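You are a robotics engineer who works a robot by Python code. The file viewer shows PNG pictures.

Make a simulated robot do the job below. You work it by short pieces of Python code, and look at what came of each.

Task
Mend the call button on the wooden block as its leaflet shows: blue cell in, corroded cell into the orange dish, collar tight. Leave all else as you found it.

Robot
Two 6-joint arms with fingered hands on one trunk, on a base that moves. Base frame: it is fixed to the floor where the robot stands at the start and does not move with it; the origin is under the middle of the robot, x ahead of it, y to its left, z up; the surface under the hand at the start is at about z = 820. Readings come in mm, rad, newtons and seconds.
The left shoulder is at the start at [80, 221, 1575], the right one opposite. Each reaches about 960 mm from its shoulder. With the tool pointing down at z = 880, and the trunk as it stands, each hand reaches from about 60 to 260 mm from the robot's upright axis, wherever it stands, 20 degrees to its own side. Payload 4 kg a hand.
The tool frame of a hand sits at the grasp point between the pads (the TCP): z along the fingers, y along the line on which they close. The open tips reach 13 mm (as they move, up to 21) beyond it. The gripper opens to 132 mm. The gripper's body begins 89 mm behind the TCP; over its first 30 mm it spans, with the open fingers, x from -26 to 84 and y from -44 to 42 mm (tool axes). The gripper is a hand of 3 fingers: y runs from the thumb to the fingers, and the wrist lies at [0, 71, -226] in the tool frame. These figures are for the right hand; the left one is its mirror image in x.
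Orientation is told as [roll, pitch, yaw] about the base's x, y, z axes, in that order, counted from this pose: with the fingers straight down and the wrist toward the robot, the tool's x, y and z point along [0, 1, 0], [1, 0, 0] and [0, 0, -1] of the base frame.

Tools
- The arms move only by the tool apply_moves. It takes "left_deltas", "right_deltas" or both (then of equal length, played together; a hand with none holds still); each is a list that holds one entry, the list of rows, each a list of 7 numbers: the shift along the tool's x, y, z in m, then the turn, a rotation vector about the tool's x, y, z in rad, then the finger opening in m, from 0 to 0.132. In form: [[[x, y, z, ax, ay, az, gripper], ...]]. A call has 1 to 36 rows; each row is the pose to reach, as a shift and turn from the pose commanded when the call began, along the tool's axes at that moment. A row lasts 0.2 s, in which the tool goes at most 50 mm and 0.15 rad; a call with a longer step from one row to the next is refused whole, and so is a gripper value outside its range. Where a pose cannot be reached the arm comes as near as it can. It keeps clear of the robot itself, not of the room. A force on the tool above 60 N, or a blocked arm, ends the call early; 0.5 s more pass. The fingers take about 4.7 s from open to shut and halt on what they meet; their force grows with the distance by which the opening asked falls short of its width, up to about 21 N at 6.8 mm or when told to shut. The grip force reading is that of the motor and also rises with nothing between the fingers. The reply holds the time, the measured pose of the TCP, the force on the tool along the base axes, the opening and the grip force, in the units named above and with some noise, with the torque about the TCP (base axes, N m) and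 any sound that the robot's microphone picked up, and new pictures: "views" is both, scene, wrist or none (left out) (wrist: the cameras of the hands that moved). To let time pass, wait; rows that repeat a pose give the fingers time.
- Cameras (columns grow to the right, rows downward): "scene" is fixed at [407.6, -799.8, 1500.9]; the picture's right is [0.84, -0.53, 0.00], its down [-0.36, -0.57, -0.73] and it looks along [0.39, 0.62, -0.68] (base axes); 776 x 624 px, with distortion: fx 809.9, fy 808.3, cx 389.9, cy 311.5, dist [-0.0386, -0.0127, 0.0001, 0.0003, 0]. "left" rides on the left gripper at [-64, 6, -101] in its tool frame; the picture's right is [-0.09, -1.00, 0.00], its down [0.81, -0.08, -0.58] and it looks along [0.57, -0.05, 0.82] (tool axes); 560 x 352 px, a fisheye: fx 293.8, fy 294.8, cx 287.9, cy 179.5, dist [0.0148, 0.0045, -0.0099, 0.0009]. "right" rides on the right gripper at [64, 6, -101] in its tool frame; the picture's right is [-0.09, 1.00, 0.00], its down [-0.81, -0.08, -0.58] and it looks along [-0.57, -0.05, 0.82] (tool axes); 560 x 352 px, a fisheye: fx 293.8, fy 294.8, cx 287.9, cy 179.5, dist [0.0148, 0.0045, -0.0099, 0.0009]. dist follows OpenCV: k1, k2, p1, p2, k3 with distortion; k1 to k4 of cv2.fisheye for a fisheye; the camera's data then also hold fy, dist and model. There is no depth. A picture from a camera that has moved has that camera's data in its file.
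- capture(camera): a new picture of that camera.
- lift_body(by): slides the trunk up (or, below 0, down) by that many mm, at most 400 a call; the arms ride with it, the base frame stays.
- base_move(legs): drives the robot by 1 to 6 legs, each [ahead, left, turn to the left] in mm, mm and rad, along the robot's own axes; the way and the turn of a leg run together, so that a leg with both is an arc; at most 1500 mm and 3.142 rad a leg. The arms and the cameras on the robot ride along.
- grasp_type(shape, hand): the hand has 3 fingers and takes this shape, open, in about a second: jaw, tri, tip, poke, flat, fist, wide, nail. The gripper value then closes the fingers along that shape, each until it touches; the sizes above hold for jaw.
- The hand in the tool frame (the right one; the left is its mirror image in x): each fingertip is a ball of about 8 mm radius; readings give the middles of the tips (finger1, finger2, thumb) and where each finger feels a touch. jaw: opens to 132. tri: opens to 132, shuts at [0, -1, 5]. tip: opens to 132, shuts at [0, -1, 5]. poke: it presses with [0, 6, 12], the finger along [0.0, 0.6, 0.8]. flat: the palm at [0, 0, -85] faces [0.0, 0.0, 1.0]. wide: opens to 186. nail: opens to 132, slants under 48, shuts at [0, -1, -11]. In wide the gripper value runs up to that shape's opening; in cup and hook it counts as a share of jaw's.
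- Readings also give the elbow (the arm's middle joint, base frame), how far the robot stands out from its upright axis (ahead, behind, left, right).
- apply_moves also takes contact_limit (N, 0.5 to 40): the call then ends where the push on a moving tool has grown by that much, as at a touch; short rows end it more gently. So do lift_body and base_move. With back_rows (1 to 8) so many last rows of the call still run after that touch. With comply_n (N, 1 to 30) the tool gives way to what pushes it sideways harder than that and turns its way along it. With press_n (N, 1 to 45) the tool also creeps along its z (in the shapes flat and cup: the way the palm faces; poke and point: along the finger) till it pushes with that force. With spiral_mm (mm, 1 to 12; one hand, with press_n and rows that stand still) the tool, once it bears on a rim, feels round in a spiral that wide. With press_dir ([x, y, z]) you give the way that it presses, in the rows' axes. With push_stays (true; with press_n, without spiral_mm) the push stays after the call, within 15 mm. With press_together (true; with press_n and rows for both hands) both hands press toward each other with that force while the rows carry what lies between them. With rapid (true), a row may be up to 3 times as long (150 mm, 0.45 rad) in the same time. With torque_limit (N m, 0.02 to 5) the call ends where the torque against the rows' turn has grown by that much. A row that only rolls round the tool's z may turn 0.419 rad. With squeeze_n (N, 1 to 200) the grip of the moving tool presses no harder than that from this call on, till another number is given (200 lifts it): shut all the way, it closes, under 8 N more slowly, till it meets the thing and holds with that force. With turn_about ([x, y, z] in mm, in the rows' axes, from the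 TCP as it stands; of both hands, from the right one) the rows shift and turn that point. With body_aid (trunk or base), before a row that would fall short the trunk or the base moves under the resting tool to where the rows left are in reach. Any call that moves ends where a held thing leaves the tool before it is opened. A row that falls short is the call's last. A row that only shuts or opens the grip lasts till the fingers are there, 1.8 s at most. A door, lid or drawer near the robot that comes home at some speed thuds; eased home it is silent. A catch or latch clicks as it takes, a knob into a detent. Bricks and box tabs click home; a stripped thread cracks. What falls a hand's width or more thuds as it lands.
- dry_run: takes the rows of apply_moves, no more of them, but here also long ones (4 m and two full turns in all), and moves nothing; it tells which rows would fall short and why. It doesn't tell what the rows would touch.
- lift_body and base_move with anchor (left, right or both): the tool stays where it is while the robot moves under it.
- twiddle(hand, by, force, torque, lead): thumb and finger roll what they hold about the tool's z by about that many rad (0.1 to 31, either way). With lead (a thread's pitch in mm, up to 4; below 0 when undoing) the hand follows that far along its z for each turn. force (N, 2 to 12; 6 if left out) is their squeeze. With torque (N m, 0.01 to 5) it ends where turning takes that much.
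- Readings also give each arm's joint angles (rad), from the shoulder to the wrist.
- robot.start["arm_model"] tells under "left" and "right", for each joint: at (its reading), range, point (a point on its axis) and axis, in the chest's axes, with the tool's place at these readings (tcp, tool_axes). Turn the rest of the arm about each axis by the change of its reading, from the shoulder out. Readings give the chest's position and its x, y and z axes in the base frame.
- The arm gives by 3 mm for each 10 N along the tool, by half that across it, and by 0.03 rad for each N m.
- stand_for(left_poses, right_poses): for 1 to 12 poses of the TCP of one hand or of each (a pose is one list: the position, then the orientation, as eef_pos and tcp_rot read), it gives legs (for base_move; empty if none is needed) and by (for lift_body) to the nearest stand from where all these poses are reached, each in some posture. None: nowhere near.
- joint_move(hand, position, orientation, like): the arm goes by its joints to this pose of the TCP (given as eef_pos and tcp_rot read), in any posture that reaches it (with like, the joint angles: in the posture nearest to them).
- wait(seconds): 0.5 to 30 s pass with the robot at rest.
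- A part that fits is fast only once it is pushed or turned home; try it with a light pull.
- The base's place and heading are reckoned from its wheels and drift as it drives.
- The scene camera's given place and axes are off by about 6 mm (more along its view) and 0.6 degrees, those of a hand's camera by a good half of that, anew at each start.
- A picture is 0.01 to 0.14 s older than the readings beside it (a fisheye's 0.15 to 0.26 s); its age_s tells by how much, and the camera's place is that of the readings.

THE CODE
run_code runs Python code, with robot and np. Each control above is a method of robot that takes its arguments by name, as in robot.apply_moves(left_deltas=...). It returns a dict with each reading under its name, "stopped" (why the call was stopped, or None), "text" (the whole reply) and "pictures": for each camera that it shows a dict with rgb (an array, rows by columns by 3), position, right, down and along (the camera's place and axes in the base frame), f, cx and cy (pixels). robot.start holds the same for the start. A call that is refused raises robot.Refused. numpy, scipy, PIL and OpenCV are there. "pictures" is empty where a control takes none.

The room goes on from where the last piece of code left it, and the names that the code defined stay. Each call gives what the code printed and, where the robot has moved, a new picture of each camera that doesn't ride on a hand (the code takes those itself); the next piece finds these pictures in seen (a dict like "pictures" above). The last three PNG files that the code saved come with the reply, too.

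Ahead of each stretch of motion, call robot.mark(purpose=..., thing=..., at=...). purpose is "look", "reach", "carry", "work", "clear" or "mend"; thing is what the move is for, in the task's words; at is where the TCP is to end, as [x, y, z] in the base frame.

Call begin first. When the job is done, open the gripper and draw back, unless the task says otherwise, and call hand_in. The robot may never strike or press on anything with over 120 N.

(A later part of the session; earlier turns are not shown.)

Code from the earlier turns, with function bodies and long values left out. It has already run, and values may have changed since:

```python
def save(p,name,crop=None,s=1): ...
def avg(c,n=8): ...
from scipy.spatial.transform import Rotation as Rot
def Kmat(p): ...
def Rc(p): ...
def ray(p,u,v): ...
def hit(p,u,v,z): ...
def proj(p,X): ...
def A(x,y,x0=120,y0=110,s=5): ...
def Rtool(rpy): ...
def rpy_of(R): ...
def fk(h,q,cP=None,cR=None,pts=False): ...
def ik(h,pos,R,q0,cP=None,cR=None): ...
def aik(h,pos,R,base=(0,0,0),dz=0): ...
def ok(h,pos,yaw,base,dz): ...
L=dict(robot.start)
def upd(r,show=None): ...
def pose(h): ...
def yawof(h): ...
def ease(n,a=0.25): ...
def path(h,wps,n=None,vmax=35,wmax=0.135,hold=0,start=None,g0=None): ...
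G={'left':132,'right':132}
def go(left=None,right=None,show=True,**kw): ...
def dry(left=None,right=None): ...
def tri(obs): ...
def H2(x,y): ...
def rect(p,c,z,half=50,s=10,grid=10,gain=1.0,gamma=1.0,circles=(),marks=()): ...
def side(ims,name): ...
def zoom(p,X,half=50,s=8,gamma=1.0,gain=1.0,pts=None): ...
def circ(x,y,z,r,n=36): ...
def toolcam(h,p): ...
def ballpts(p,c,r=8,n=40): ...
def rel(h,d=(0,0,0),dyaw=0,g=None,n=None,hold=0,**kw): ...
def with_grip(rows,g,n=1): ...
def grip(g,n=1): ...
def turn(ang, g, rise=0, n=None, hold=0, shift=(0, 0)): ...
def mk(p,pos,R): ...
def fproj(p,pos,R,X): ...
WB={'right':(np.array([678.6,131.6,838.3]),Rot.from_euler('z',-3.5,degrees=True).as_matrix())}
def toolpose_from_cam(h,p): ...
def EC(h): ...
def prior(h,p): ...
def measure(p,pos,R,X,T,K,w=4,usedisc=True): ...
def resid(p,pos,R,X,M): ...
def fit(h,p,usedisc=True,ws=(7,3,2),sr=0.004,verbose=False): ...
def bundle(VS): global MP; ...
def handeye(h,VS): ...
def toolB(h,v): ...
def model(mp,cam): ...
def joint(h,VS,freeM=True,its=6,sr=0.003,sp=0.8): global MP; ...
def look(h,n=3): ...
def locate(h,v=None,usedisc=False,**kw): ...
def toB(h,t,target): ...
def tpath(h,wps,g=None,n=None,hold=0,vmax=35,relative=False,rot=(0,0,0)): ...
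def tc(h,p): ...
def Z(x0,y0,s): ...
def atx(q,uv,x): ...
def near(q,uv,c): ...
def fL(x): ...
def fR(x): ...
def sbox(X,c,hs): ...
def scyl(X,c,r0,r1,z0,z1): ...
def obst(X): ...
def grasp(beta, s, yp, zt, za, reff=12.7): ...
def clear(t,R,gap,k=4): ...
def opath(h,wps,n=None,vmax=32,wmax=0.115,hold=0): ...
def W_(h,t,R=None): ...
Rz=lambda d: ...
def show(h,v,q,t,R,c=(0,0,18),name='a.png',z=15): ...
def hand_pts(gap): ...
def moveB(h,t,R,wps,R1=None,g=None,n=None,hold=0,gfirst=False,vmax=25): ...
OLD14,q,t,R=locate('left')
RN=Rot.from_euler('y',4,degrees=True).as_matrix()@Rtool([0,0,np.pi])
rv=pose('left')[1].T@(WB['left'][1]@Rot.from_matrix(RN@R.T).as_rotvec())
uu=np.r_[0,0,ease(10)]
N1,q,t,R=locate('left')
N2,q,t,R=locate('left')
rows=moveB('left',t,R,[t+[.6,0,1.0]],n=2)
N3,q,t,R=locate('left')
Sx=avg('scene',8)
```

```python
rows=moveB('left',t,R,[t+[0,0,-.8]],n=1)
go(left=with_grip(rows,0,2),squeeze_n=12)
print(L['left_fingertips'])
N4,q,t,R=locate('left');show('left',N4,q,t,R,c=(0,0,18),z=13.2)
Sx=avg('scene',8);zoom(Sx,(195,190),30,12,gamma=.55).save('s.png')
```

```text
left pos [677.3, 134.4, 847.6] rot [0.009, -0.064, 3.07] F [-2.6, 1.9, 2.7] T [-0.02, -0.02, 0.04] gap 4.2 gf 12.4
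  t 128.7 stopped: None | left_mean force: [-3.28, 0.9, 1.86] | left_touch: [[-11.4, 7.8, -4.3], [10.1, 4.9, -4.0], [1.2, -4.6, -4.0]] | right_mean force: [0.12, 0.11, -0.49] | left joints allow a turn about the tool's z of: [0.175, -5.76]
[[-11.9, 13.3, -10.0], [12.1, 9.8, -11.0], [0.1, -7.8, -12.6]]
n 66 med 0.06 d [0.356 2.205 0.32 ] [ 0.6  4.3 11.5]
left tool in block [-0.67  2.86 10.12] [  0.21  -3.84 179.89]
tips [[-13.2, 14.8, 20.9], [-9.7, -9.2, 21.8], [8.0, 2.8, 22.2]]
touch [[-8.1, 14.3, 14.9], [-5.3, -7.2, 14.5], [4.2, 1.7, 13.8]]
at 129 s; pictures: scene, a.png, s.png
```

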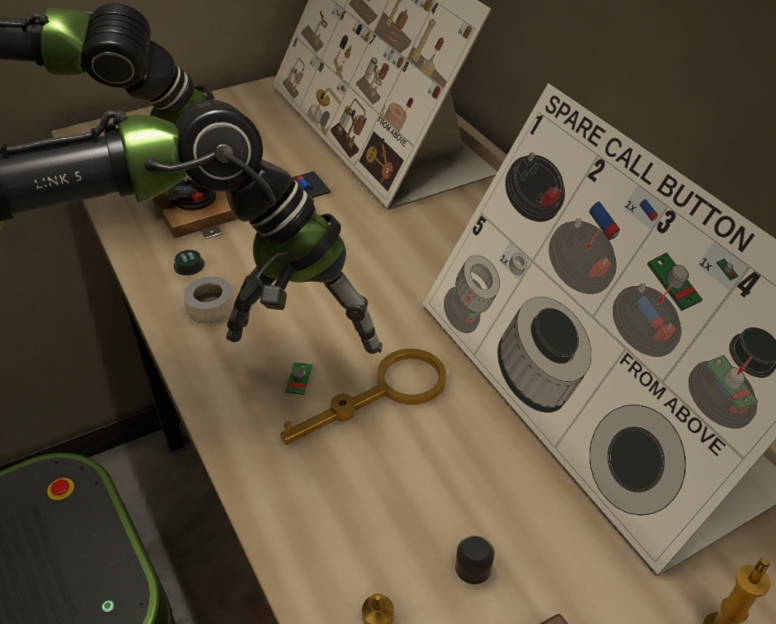

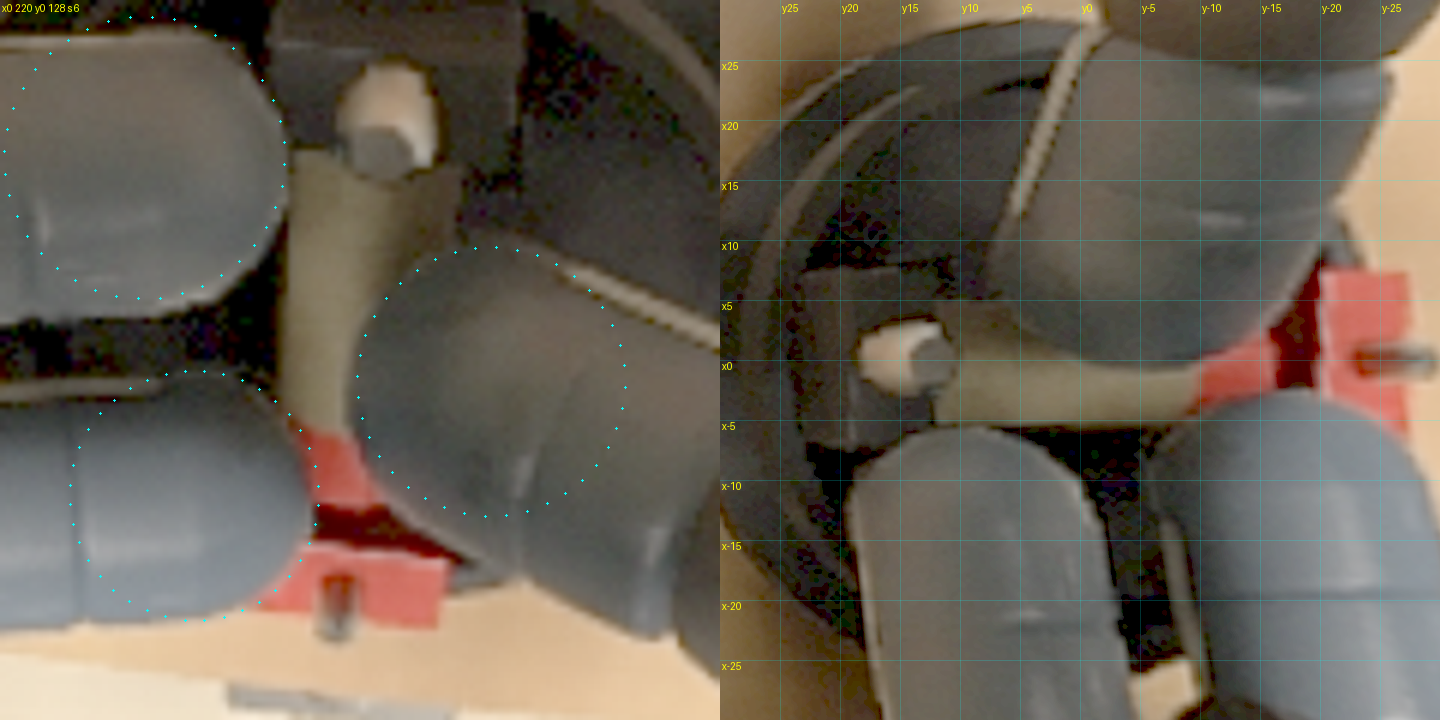

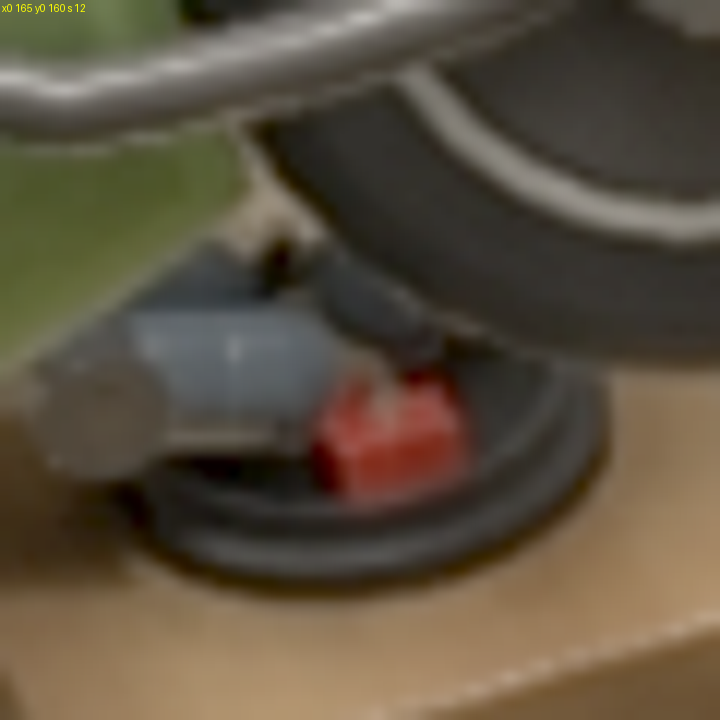

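```python
robot.mark(purpose="carry",thing="corroded cell",at=[715,296,832])
go(left=tpath('left',[(0,0,5)],relative=True,n=3))
print(L['left_fingertips'])
N5,q,t,R=locate('left');show('left',N5,q,t,R,c=(0,0,20),z=16.5)
Sx=avg('scene',8);zoom(Sx,(195,190),30,12,gamma=.55).save('s.png')
side([zoom(N4,(280,185),55,6,gamma=.4),zoom(N5,(280,185),55,6,gamma=.4)],'b.png')
```

```text
left pos [676.6, 137.1, 851.8] rot [0.009, -0.064, 3.072] F [-5.6, 0.5, 0.8] T [0.0, -0.01, 0.07] gap 0.0 gf 11.6
  t 130.4 stopped: stopped in row 3 (left hand): the held thing left the tool; the commanded pose is now the measured one | left_touch: [[-13.6, 3.4, -3.4], -, -] | left joints allow a turn about the tool's z of: [0.175, -5.76] | stopped in row 3 (left hand): the held thing left the tool; the commanded pose is now the measured one
[[-12.2, 10.3, -10.7], [12.1, 5.4, -13.3], [0.1, -2.8, -16.0]]
n 63 med 0.05 d [ 0.914  1.111 -1.928] [ 0.6  3.9 12.6]
left tool in block [-2.45  3.2  12.83] [   0.27   -3.83 -179.99]
tips [[-12.0, 15.5, 24.1], [-6.9, -8.8, 26.5], [1.4, 3.2, 28.6]]
touch [[-5.6, 16.8, 16.4], None, None]
at 130 s; pictures: scene, a.png, s.png, b.png
```

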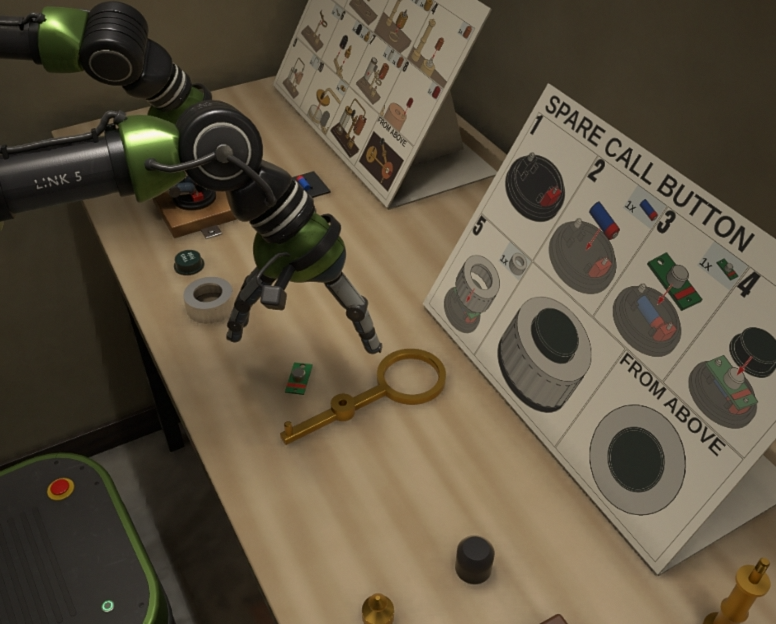

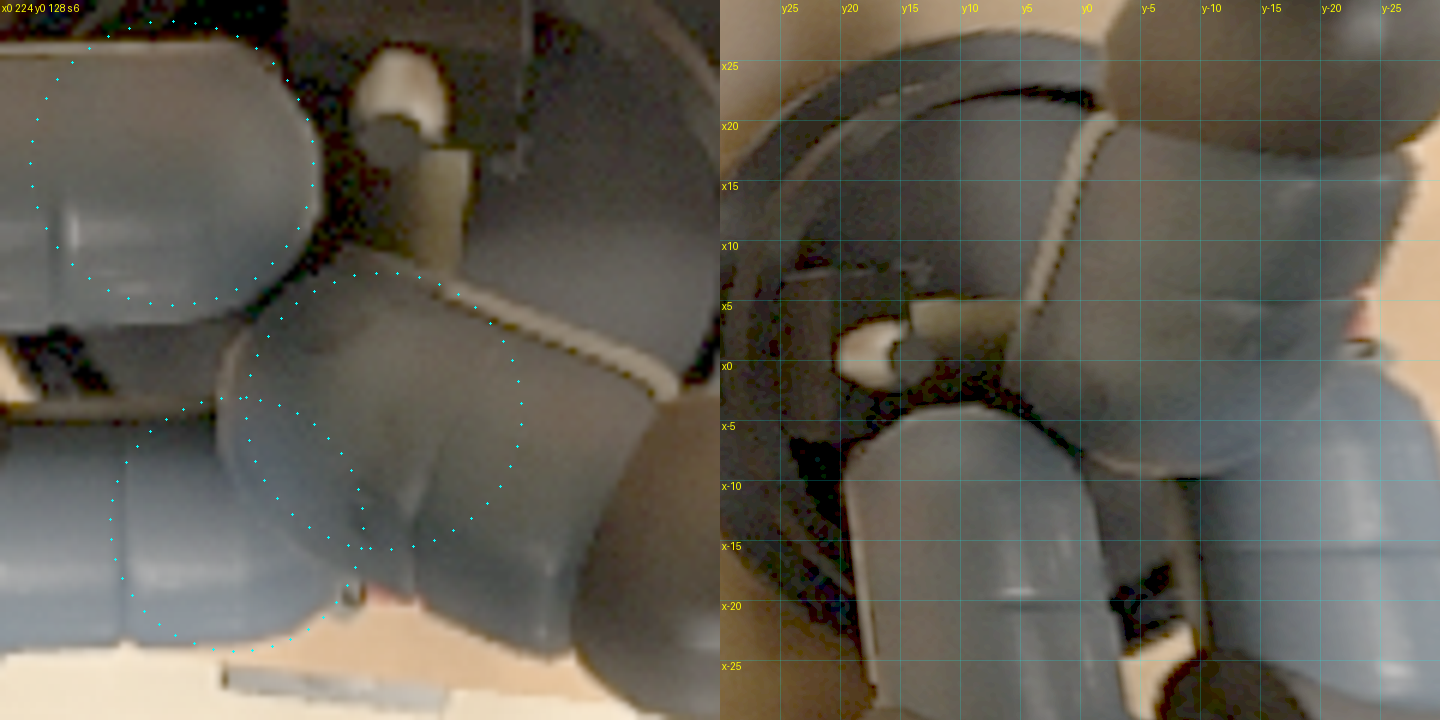

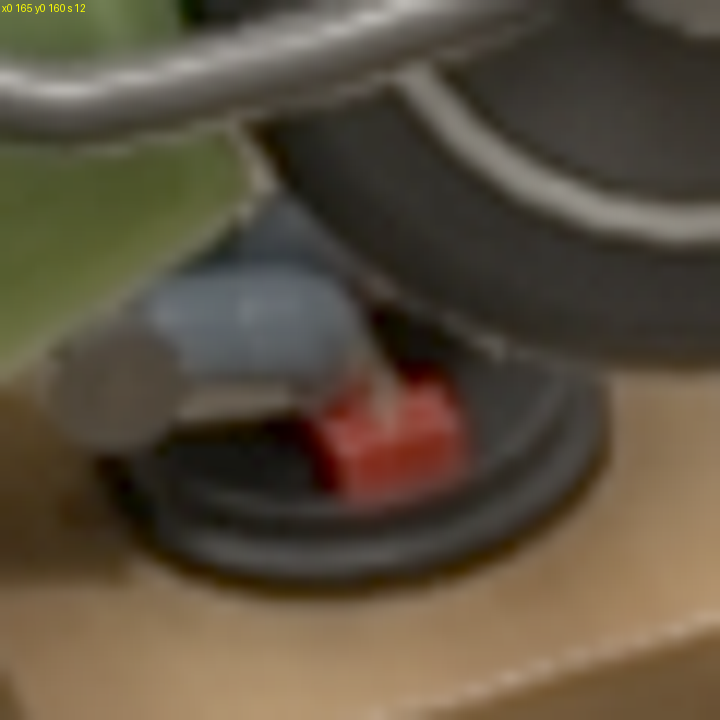

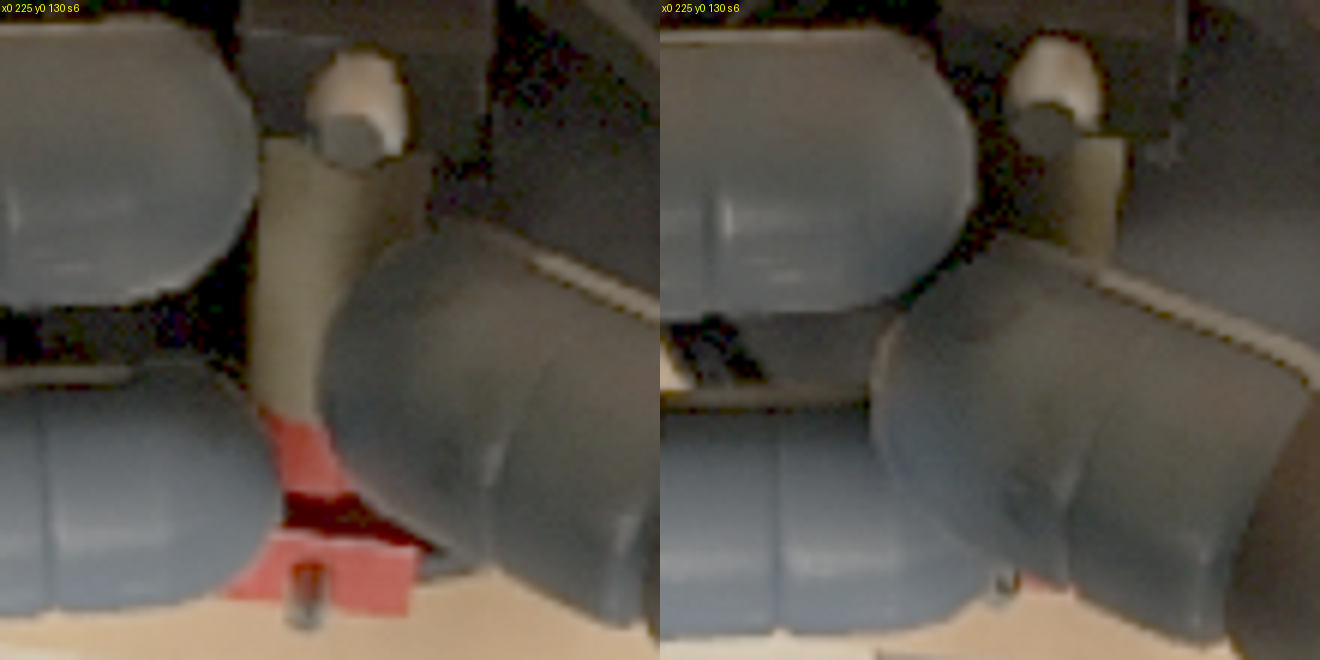

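```python
robot.mark(purpose="mend",thing="corroded cell",at=[682,123,847])
RY=Rot.from_euler('x',-5,degrees=True).as_matrix()@Rtool([0,0,np.radians(-145)])
def tipsN(gap): y=gap/2+8.45;return np.array([[-12,y-.3,-10.6],[12,y-.3,-10.6],[0,-y-.3,-11.8]])
tY=np.array([3.2,-10.2,9.0])
print((tY+tipsN(20)@RY.T).round(1),(tY+tipsN(.6)@RY.T).round(1))
go(left=grip(20,1))
v,q,t,R=locate('left')
rows=moveB('left',t,R,[t+[0,0,9],tY+[0,0,14]],None,n=10,hold=2)
rv=pose('left')[1].T@(WB['left'][1]@Rot.from_matrix(RY@R.T).as_rotvec());uu=np.r_[0,0,ease(8),1,1]
rows=[r[:3]+[float(x) for x in rv*u]+[r[6]] for r,u in zip(rows,uu)]
go(left=rows)
print(L['left_fingertips'],np.degrees(rpy_of(RY)))
Y1,q,t,R=locate('left');show('left',Y1,q,t,R,c=(0,-4,20),z=13.2)
```

```text
[[-18.6  -9.9  19.6]
 [ -4.8 -29.4  21.3]
 [ 18.6   1.5  19.8]] [[-10.6  -4.3  19.1]
 [  3.2 -23.9  20.8]
 [ 10.6  -4.   20.3]]
left pos [676.4, 137.3, 851.8] rot [0.01, -0.063, 3.07] F [-0.3, 0.3, -0.1] T [-0.02, -0.01, 0.0] gap 20.2 gf 0.1
  t 132.2 stopped: None | left_mean force: [-0.9, 0.04, 1.11] | right_mean force: [-0.2, -0.2, 0.09] | left joints allow a turn about the tool's z of: [0.175, -5.76]
n 63 med 0.05 d [ 0.881  1.18  -2.055] [ 0.6  4.9 12.5]
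left tool in block [-2.87  3.5  12.75] [  0.3   -3.83 179.86]
left pos [682.6, 121.9, 861.7] rot [0.073, -0.043, -2.599] F [0.2, 0.2, 0.3] T [0.01, 0.02, -0.01] gap 20.3 gf 0.2
  t 134.7 stopped: None | left_mean force: [-0.17, 0.19, -0.24] | right_mean force: [-0.19, -0.03, -0.31] | left joints allow a turn about the tool's z of: [0.873, -5.236]
[[-11.8, 18.1, -10.8], [11.5, 18.5, -11.3], [-0.4, -18.5, -11.8]] [   4.099   -2.865 -145.103]
n 83 med 0.1 d [-1.245 -0.09  -0.946] [0.2 4.2 7.8]
left tool in block [  4.17 -10.69  23.87] [   3.87   -2.61 -145.18]
tips [[-17.4, -10.5, 34.7], [-4.4, -29.7, 36.8], [19.1, 1.2, 34.8]]
at 135 s; pictures: scene, a.png
```

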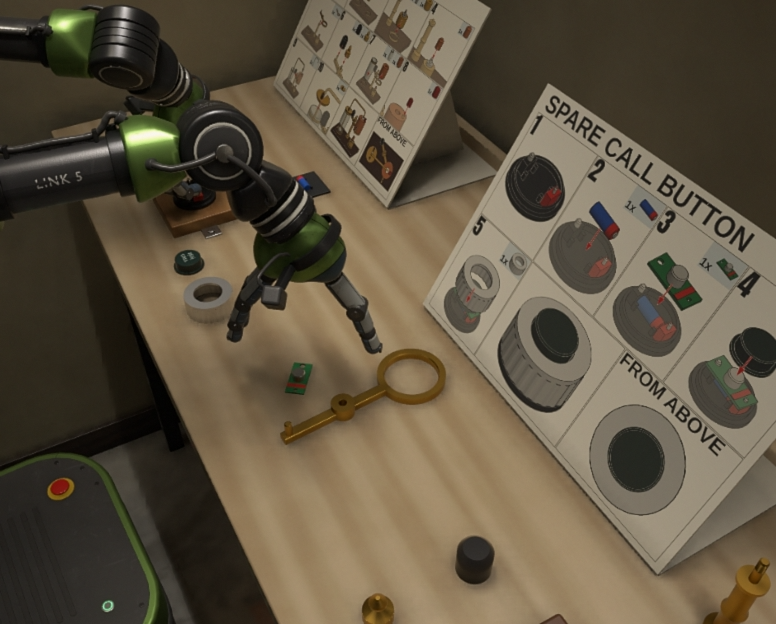

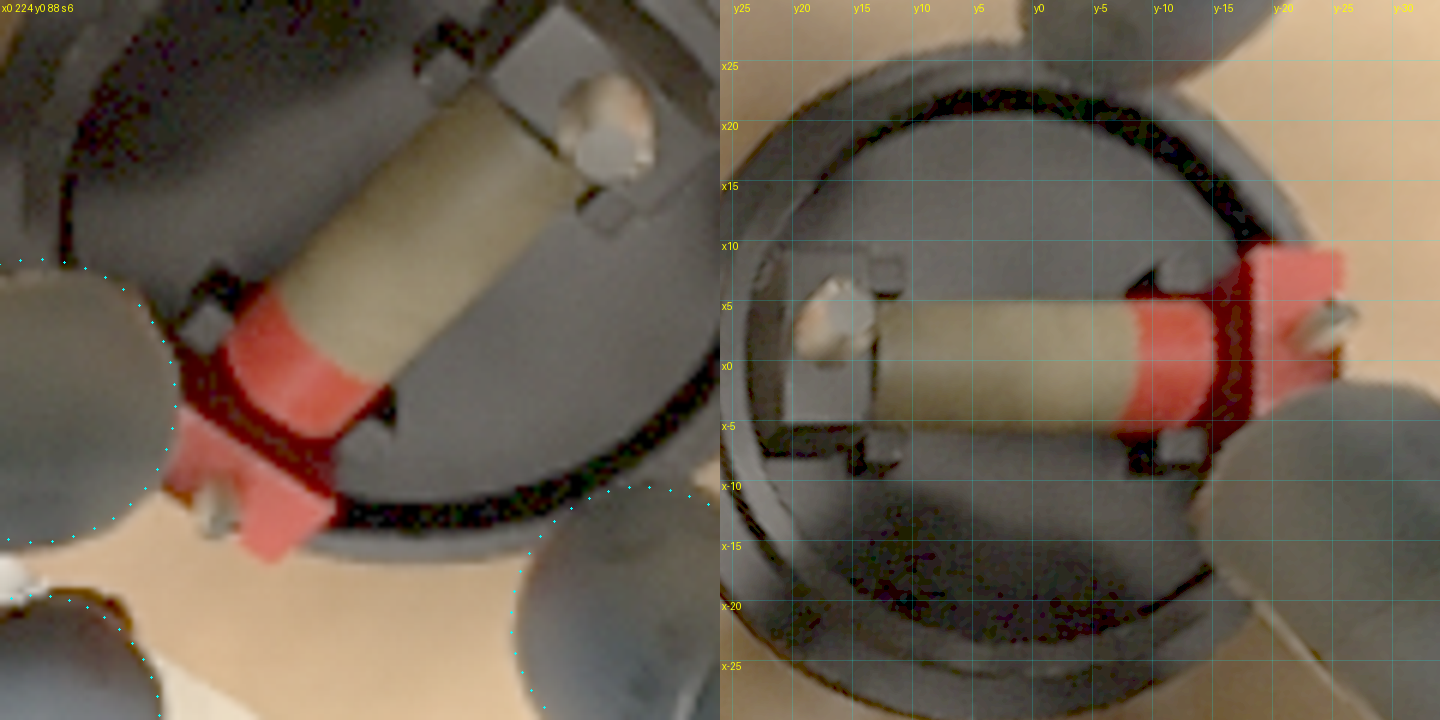

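```python
go(left=moveB('left',t,R,[(3.3,-10.2,18),(3.3,-10.2,8.0)],n=8,hold=1),contact_limit=1.8)
print(L['left_fingertips'])
Y2,q,t,R=locate('left');show('left',Y2,q,t,R,c=(0,-4,16),z=13.2)
Sx=avg('scene',8);zoom(Sx,(195,190),30,12,gamma=.55).save('s.png')
```

```text
left pos [681.4, 121.2, 848.5] rot [0.073, -0.043, -2.6] F [-0.1, 0.1, 1.1] T [0.02, -0.03, 0.0] gap 19.7 gf 0.0
  t 136.9 stopped: stopped in row 9 (left hand): the force on the tool changed by as much as was asked; the commanded pose now lies on the row's line, as far along as the tool got | left_touch: [-, -, [4.9, -20.4, -3.3]] | left joints allow a turn about the tool's z of: [0.873, -5.236] | stopped in row 9 (left hand): the force on the tool changed by as much as was asked; the commanded pose now lies on the row's line, as far along as the tool got
[[-11.8, 18.1, -10.8], [11.5, 18.5, -11.3], [-0.4, -18.5, -11.8]]
n 63 med 0.06 d [-0.435  1.067 -0.595] [-0.1  1.2 13.7]
left tool in block [  3.6  -10.37   9.6 ] [   3.86   -2.51 -144.86]
tips [[-18.0, -10.3, 20.4], [-4.9, -29.5, 22.5], [18.4, 1.5, 20.5]]
touch [None, None, [23.1, -2.4, 12.3]]
at 137 s; pictures: scene, a.png, s.png
```

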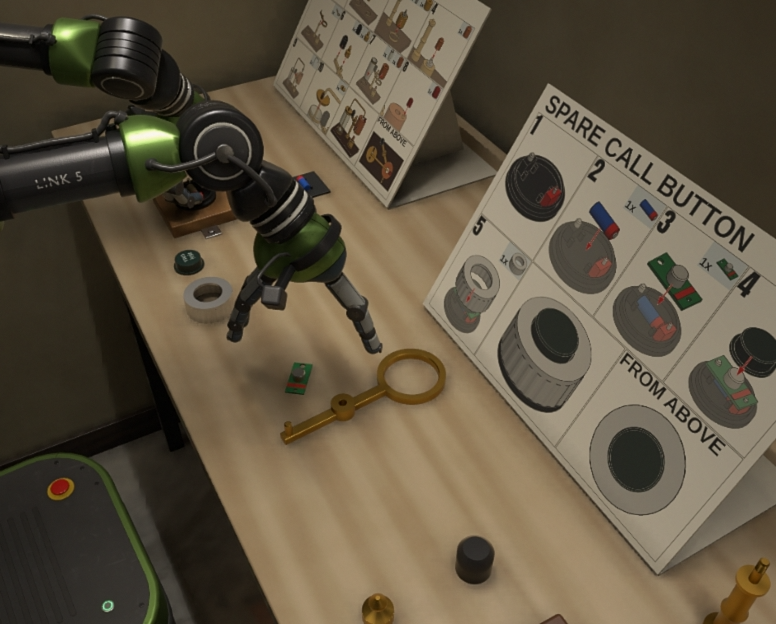

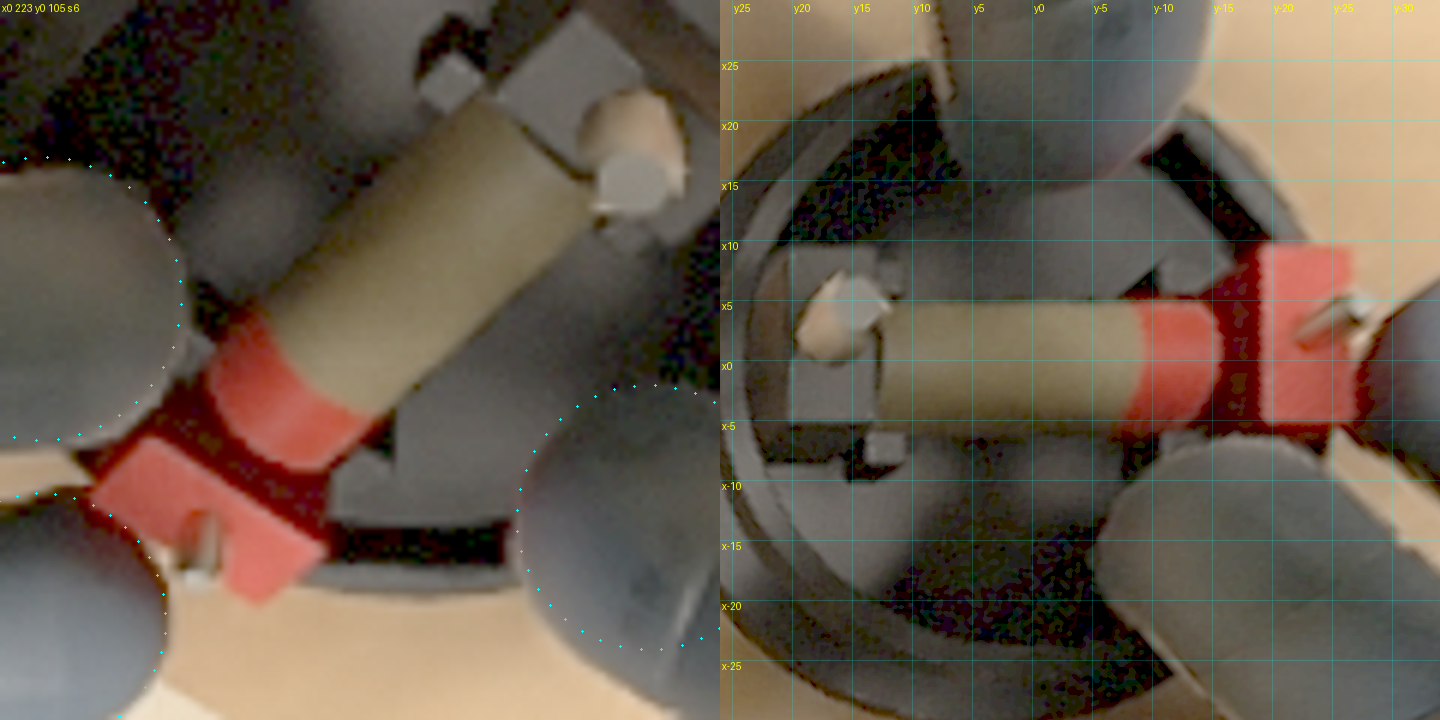

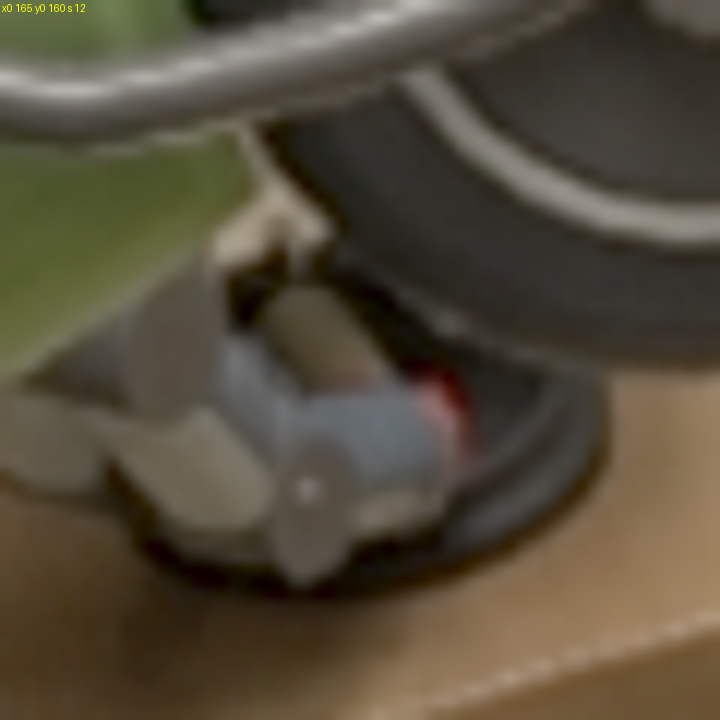

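```python
go(left=grip(0,2),squeeze_n=2.5)
print(L['left_fingertips'])
Y3,q,t,R=locate('left');show('left',Y3,q,t,R,c=(0,-4,16),z=13.2)
```

```text
left pos [682.0, 121.2, 848.4] rot [0.07, -0.043, -2.599] F [-3.1, -1.5, 0.4] T [0.02, -0.01, -0.02] gap 7.1 gf 2.4
  t 142.3 stopped: None | left_mean force: [-1.9, -1.3, 0.43] | left_touch: [[-7.2, 10.5, -2.9], [6.6, 11.1, -6.4], [-5.3, -4.6, -3.0]] | right_mean force: [-0.04, 0.0, -0.09] | left joints allow a turn about the tool's z of: [0.873, -5.236]
[[-11.8, 16.2, -10.9], [11.2, 15.2, -11.1], [-0.4, -7.5, -13.7]]
n 61 med 0.08 d [-0.365 -0.065 -0.812] [ 1.4  1.2 12.3]
left tool in block [  3.19 -10.8    9.95] [   3.83   -2.5  -144.89]
tips [[-16.9, -9.6, 20.7], [-2.8, -27.8, 22.4], [9.1, -5.1, 23.3]]
touch [[-9.5, -10.7, 12.8], [-2.1, -22.0, 17.3], [3.9, -3.6, 12.4]]
at 143 s; pictures: scene, a.png
```

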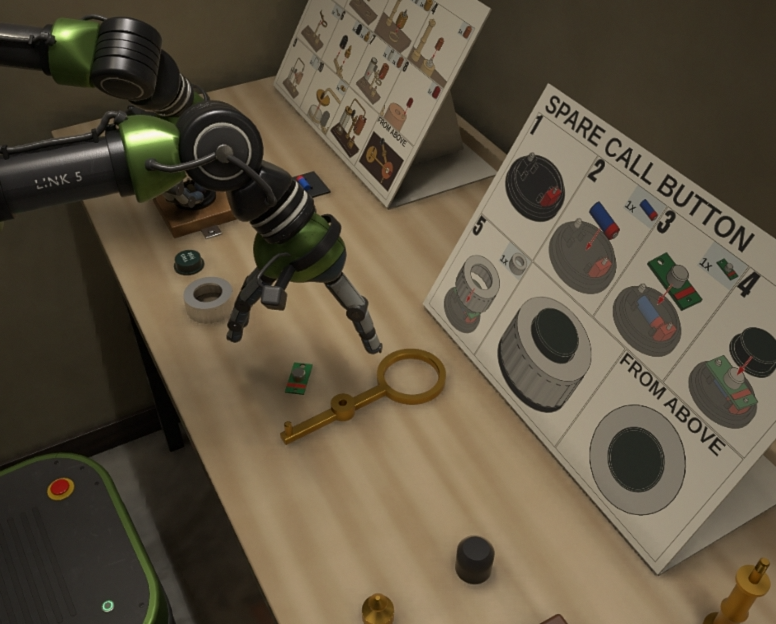

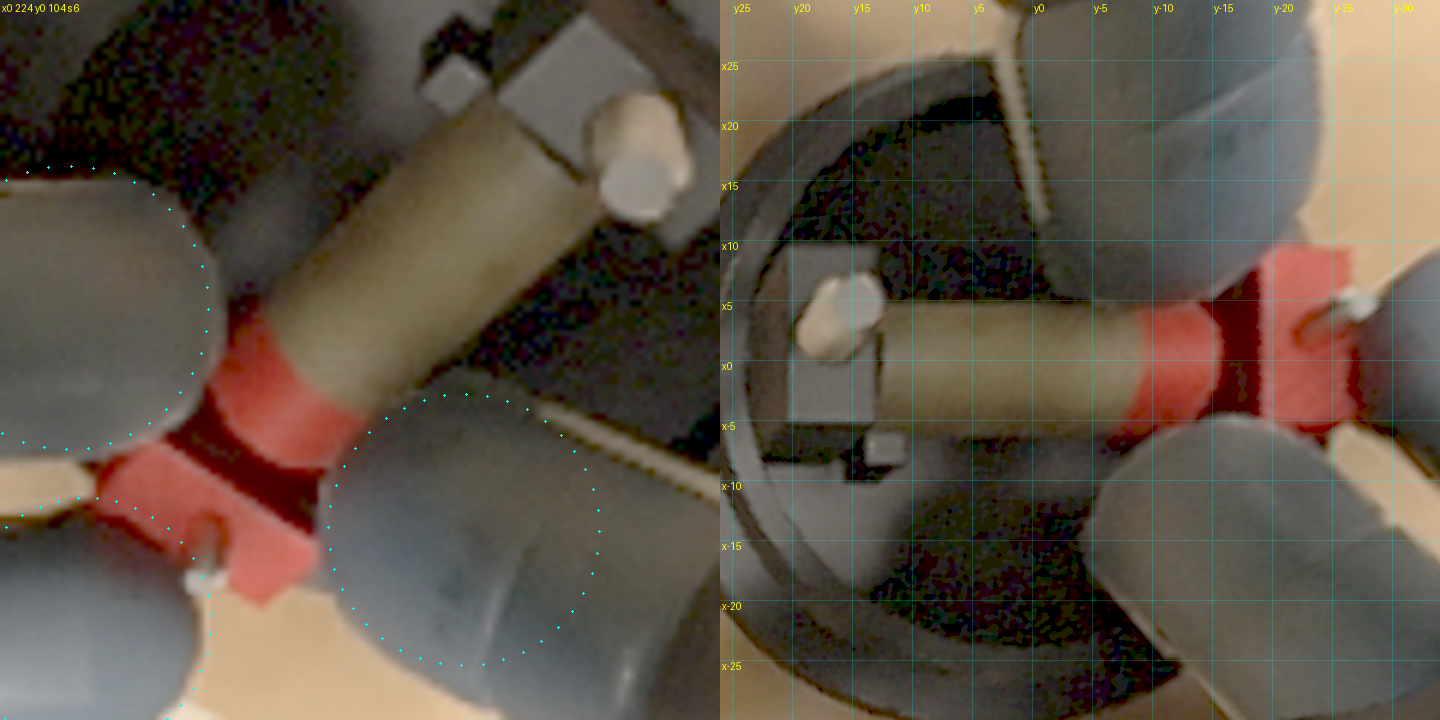

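```python
RY=Rot.from_euler('x',-5,degrees=True).as_matrix()@Rtool([0,0,np.radians(-160)])
def nailsN(gap):
    y=gap/2+8.45;return np.array([[-7.3,y-5.6,-2.8],[-16.7,y-5.6,-2.8],[-5.2,-y+2.9,-2.6],[5.2,-y+2.9,-2.6],[7.3,y-5.6,-2.8],[16.7,y-5.6,-2.8]])
tY=np.array([0.7,-6.2,9.0])
print((tY+nailsN(1.3)@RY.T).round(1),(tY+nailsN(26)@RY.T).round(1),(tY+tipsN(26)@RY.T).round(1))
go(left=grip(26,1))
rows=moveB('left',t,R,[t+[0,0,6],tY+[0,0,8]],None,n=7,hold=1)
rv=pose('left')[1].T@(WB['left'][1]@Rot.from_matrix(RY@R.T).as_rotvec());uu=np.r_[0,0,ease(5),1]
go(left=[r[:3]+[float(x) for x in rv*u]+[r[6]] for r,u in zip(rows,uu)])
v,q,t,R=locate('left')
go(left=moveB('left',t,R,[tY+[0,0,5],tY+[0,0,-.5]],RY,n=6,hold=1),contact_limit=1.8)
print(L['left_fingertips'])
Y4,q,t,R=locate('left');show('left',Y4,q,t,R,c=(0,-4,16),z=13.2)
print((t+nailsN(1.3)@R.T).round(1))
```

```text
[[ -5.1  -0.3  11.3]
 [ -8.3   8.5  10.5]
 [  4.7   1.   11. ]
 [  8.3  -8.7  11.8]
 [ -0.1 -14.   12.5]
 [  3.1 -22.8  13.3]] [[-16.7  -4.5  11.7]
 [-19.9   4.3  10.9]
 [ 16.4   5.2  10.6]
 [ 19.9  -4.5  11.5]
 [-11.7 -18.2  12.9]
 [ -8.5 -27.   13.6]] [[-23.3  -1.2  19.2]
 [-15.1 -23.7  21.2]
 [ 21.1   2.2  20.1]]
left pos [682.3, 121.7, 848.8] rot [0.074, -0.045, -2.599] F [-2.5, 0.7, 0.5] T [0.03, -0.08, 0.02] gap 26.5 gf 0.1
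  t 146.3 stopped: None | left_mean force: [-1.31, -0.97, 0.73] | left_touch: [-, -, [5.6, -20.2, -3.5]] | right_mean force: [-0.05, 0.21, -0.26] | left joints allow a turn about the tool's z of: [0.873, -5.236]
left pos [677.9, 126.4, 855.7] rot [0.089, -0.031, -2.861] F [-0.2, -0.1, -0.9] T [0.0, 0.01, -0.01] gap 26.8 gf 0.0
  t 148.1 stopped: None | left joints allow a turn about the tool's z of: [0.524, -5.411]
n 59 med 0.09 d [-1.164  0.312 -0.92 ] [-0.1  5.6 33.1]
left tool in block [ 1.26 -5.96 16.93] [   4.8    -2.03 -158.89]
left pos [679.0, 125.8, 849.2] rot [0.083, -0.023, -2.876] F [-1.1, -0.6, 0.8] T [0.0, 0.01, -0.03] gap 25.6 gf 0.1
  t 150.0 stopped: stopped in row 7 (left hand): the force on the tool changed by as much as was asked; the commanded pose now lies on the row's line, as far along as the tool got | left_touch: [-, -, [5.3, -21.4, -2.6]] | left joints allow a turn about the tool's z of: [0.524, -5.411] | stopped in row 7 (left hand): the force on the tool changed by as much as was asked; the commanded pose now lies on the row's line, as far along as the tool got
[[-12.8, 20.7, -11.5], [12.2, 21.4, -11.0], [0.0, -21.7, -11.8]]
n 59 med 0.06 d [ 0.367  1.46  -1.055] [-0.6  4.5 12.5]
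left tool in block [ 0.84 -5.58 10.3 ] [   4.47   -1.55 -161.01]
tips [[-22.9, 0.7, 21.3], [-15.4, -23.1, 22.8], [21.4, 2.5, 21.5]]
touch [None, None, [22.8, -3.4, 12.7]]
[[ -4.8   0.4  12.6]
 [ -7.9   9.2  11.9]
 [  5.    1.6  12.3]
 [  8.4  -8.2  13.1]
 [ -0.1 -13.4  13.8]
 [  3.  -22.2  14.5]]
at 150 s; pictures: scene, a.png
```

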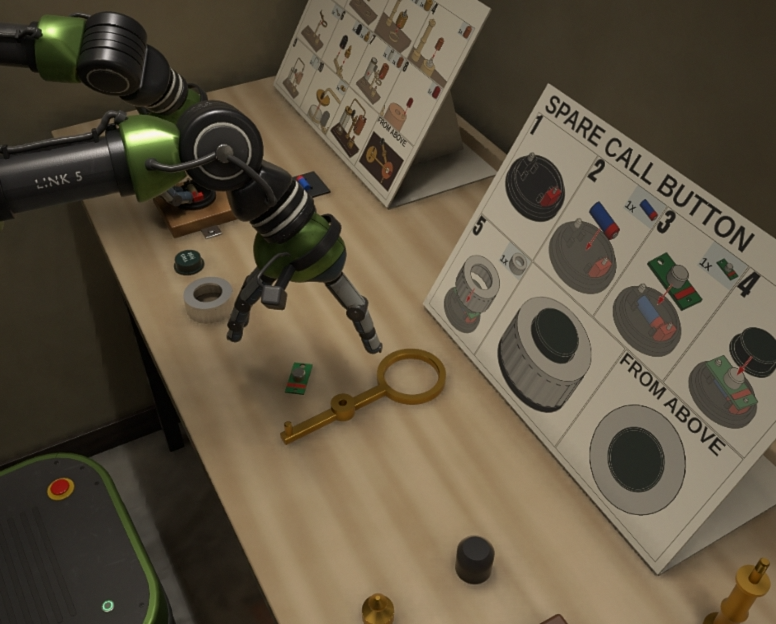

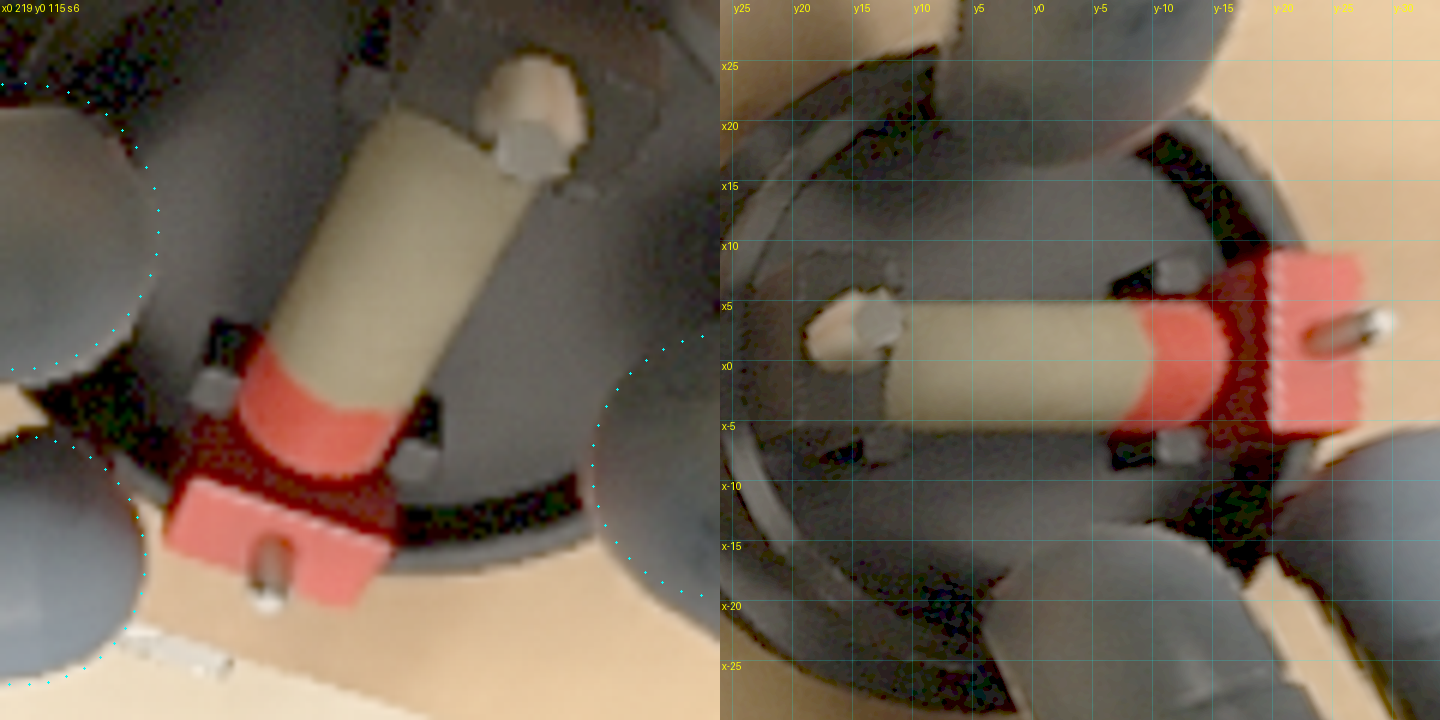

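```python
r0=moveB('left',t,R,[t+[-.2,-.6,0]],n=1)[0][:6]+[0.];r1=moveB('left',t,R,[t+[-.2,-.6,-1.8]],n=1)[0][:6]+[0.]
go(left=[r0,r0,r0],squeeze_n=2.5)
print(L['left_fingertips'])
Y5,q,t,R=locate('left');show('left',Y5,q,t,R,c=(0,-4,16),z=13.2,name='b.png')
if L['left_fingertips'][0][1]<12.5 and L['left_fingertips'][2][1]>-12.5:
    go(left=moveB('left',t,R,[t+[0,0,-1.9]],n=2,hold=1),contact_limit=5)
    print(L['left_fingertips'])
    Y6,q,t,R=locate('left');show('left',Y6,q,t,R,c=(0,-4,16),z=13.2)
    print((t+nailsN(1.3)@R.T).round(1))
```

```text
left pos [678.4, 123.8, 849.0] rot [0.083, -0.023, -2.876] F [0.1, 0.1, -1.2] T [0.02, 0.0, -0.01] gap 5.9 gf 2.4
  t 151.8 stopped: None | left_mean force: [-0.67, -0.48, 0.49] | left_touch: [[-6.6, 4.2, -3.9], [13.1, 12.1, -6.7], [-4.5, -5.0, -4.1]] | right_mean force: [0.11, 0.45, -0.21] | left joints allow a turn about the tool's z of: [0.524, -5.411]
[[-12.2, 9.9, -11.0], [12.0, 17.8, -10.6], [0.3, -8.6, -12.1]]
n 58 med 0.08 d [ 0.061  0.925 -1.279] [-1.7  3.8 11.6]
left tool in block [ 0.35 -6.59  9.67] [   4.63   -1.62 -161.  ]
tips [[-13.0, 2.6, 19.9], [-12.6, -22.8, 21.7], [8.6, -3.0, 21.5]]
touch [[-5.8, -1.4, 13.1], [-6.8, -22.3, 17.7], [3.6, -0.4, 13.2]]
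left pos [679.6, 126.5, 848.4] rot [0.083, -0.023, -2.876] F [-0.6, -0.4, 1.9] T [-0.02, -0.01, -0.04] gap 6.5 gf 3.0
  t 152.6 stopped: None | left_touch: [[-6.6, 3.9, -3.4], [13.3, 12.8, -7.6], [-3.3, -5.7, -5.2]] | left joints allow a turn about the tool's z of: [0.524, -5.411]
[[-12.2, 9.9, -11.0], [12.0, 17.8, -10.6], [0.8, -8.7, -12.8]]
n 58 med 0.09 d [ 0.673  1.647 -1.566] [-2.4  4.1 13.6]
left tool in block [ 0.48 -6.1   9.14] [   4.59   -1.56 -160.97]
tips [[-12.9, 3.1, 19.4], [-12.4, -22.3, 21.1], [9.0, -2.9, 21.7]]
touch [[-5.4, -0.9, 12.1], [-7.3, -22.2, 18.1], [4.8, -0.7, 13.9]]
[[ -5.2  -0.1  11.4]
 [ -8.3   8.7  10.7]
 [  4.6   1.   11.1]
 [  8.   -8.8  12. ]
 [ -0.4 -13.9  12.6]
 [  2.6 -22.7  13.4]]
at 153 s; pictures: scene, b.png, a.png
```

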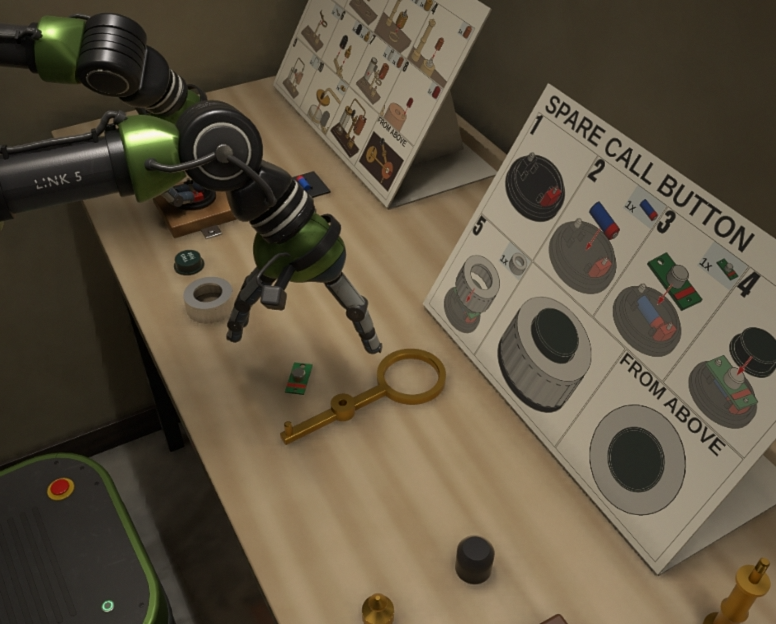

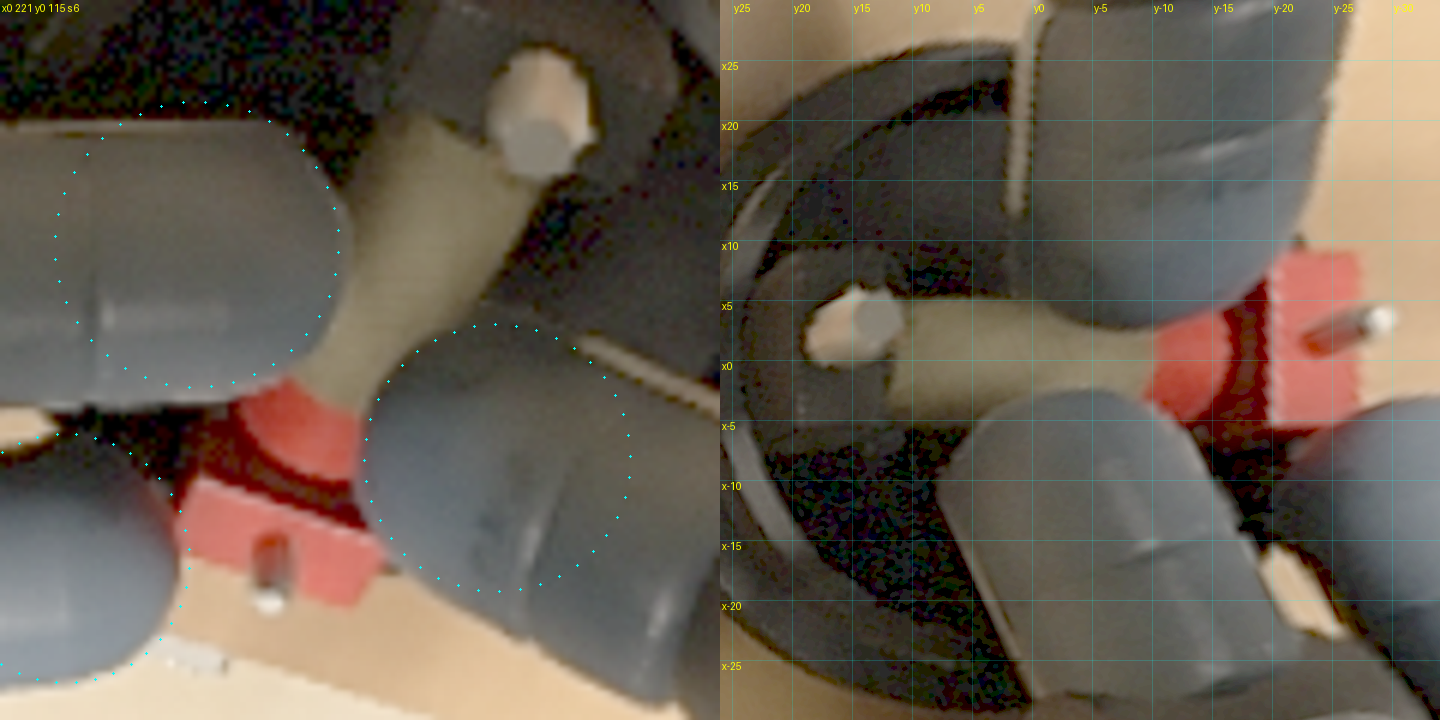

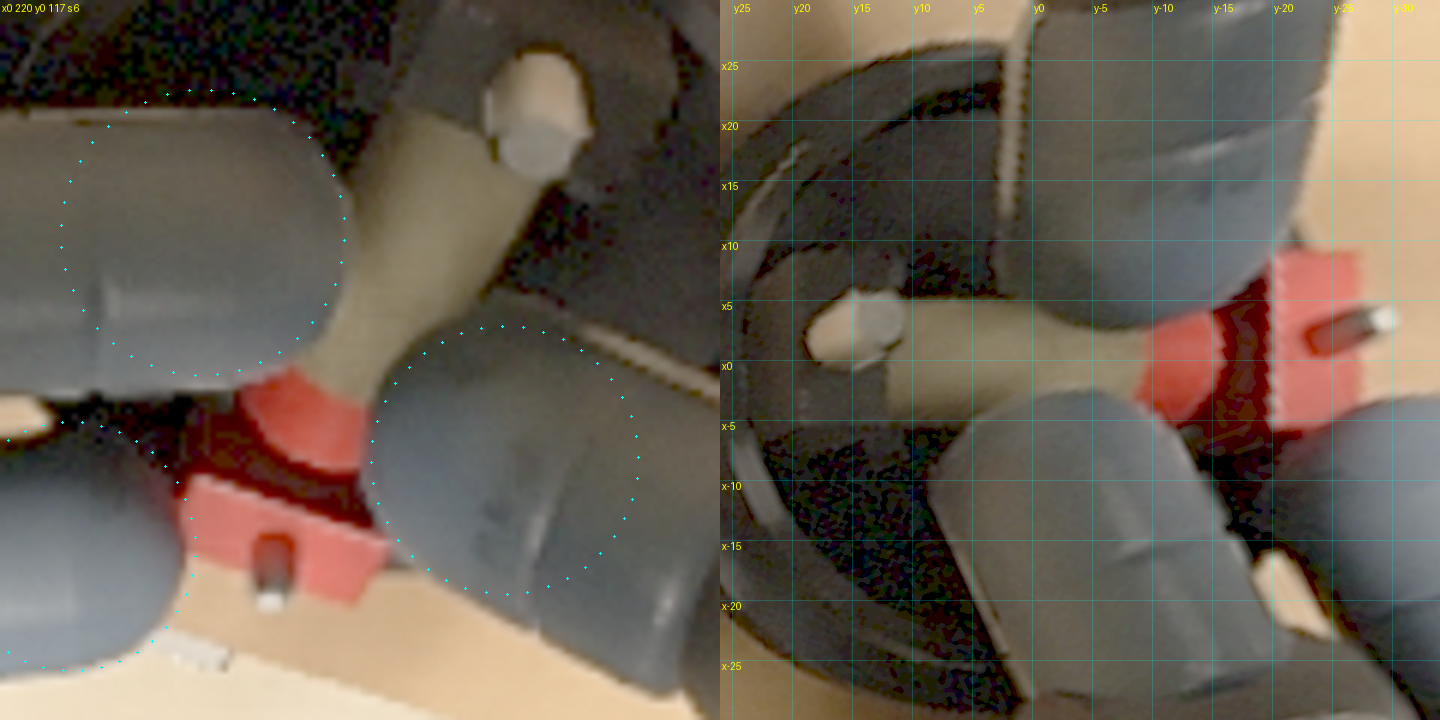

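```python
go(left=moveB('left',t,R,[t+[0,0,-1.3]],n=2,hold=1),squeeze_n=8)
print(L['left_fingertips'])
Y7,q,t,R=locate('left');show('left',Y7,q,t,R,c=(0,-4,16),z=13.2)
print((t+nailsN(1.3)@R.T).round(1))
```

```text
left pos [679.5, 126.3, 848.0] rot [0.083, -0.023, -2.878] F [-2.6, -0.6, 3.4] T [0.0, 0.03, -0.05] gap 6.6 gf 8.1
  t 153.2 stopped: None | left_touch: [[-6.6, 4.4, -4.2], [12.7, 12.3, -9.1], [-4.7, -5.2, -3.7]] | left joints allow a turn about the tool's z of: [0.524, -5.411]
[[-12.2, 9.9, -11.0], [12.0, 17.8, -10.6], [0.8, -8.7, -12.8]]
n 55 med 0.07 d [ 0.577  1.738 -1.519] [-1.3  4.5 13.4]
left tool in block [ 0.26 -6.02  8.61] [   4.53   -1.53 -161.01]
tips [[-13.1, 3.2, 18.9], [-12.7, -22.2, 20.6], [8.7, -2.9, 21.2]]
touch [[-6.1, -0.9, 12.4], [-7.2, -21.2, 19.0], [3.6, 0.4, 11.8]]
[[ -5.4  -0.1  10.9]
 [ -8.5   8.8  10.2]
 [  4.4   1.1  10.6]
 [  7.8  -8.7  11.4]
 [ -0.7 -13.8  12.1]
 [  2.4 -22.7  12.8]]
at 153 s; pictures: scene, a.png
```

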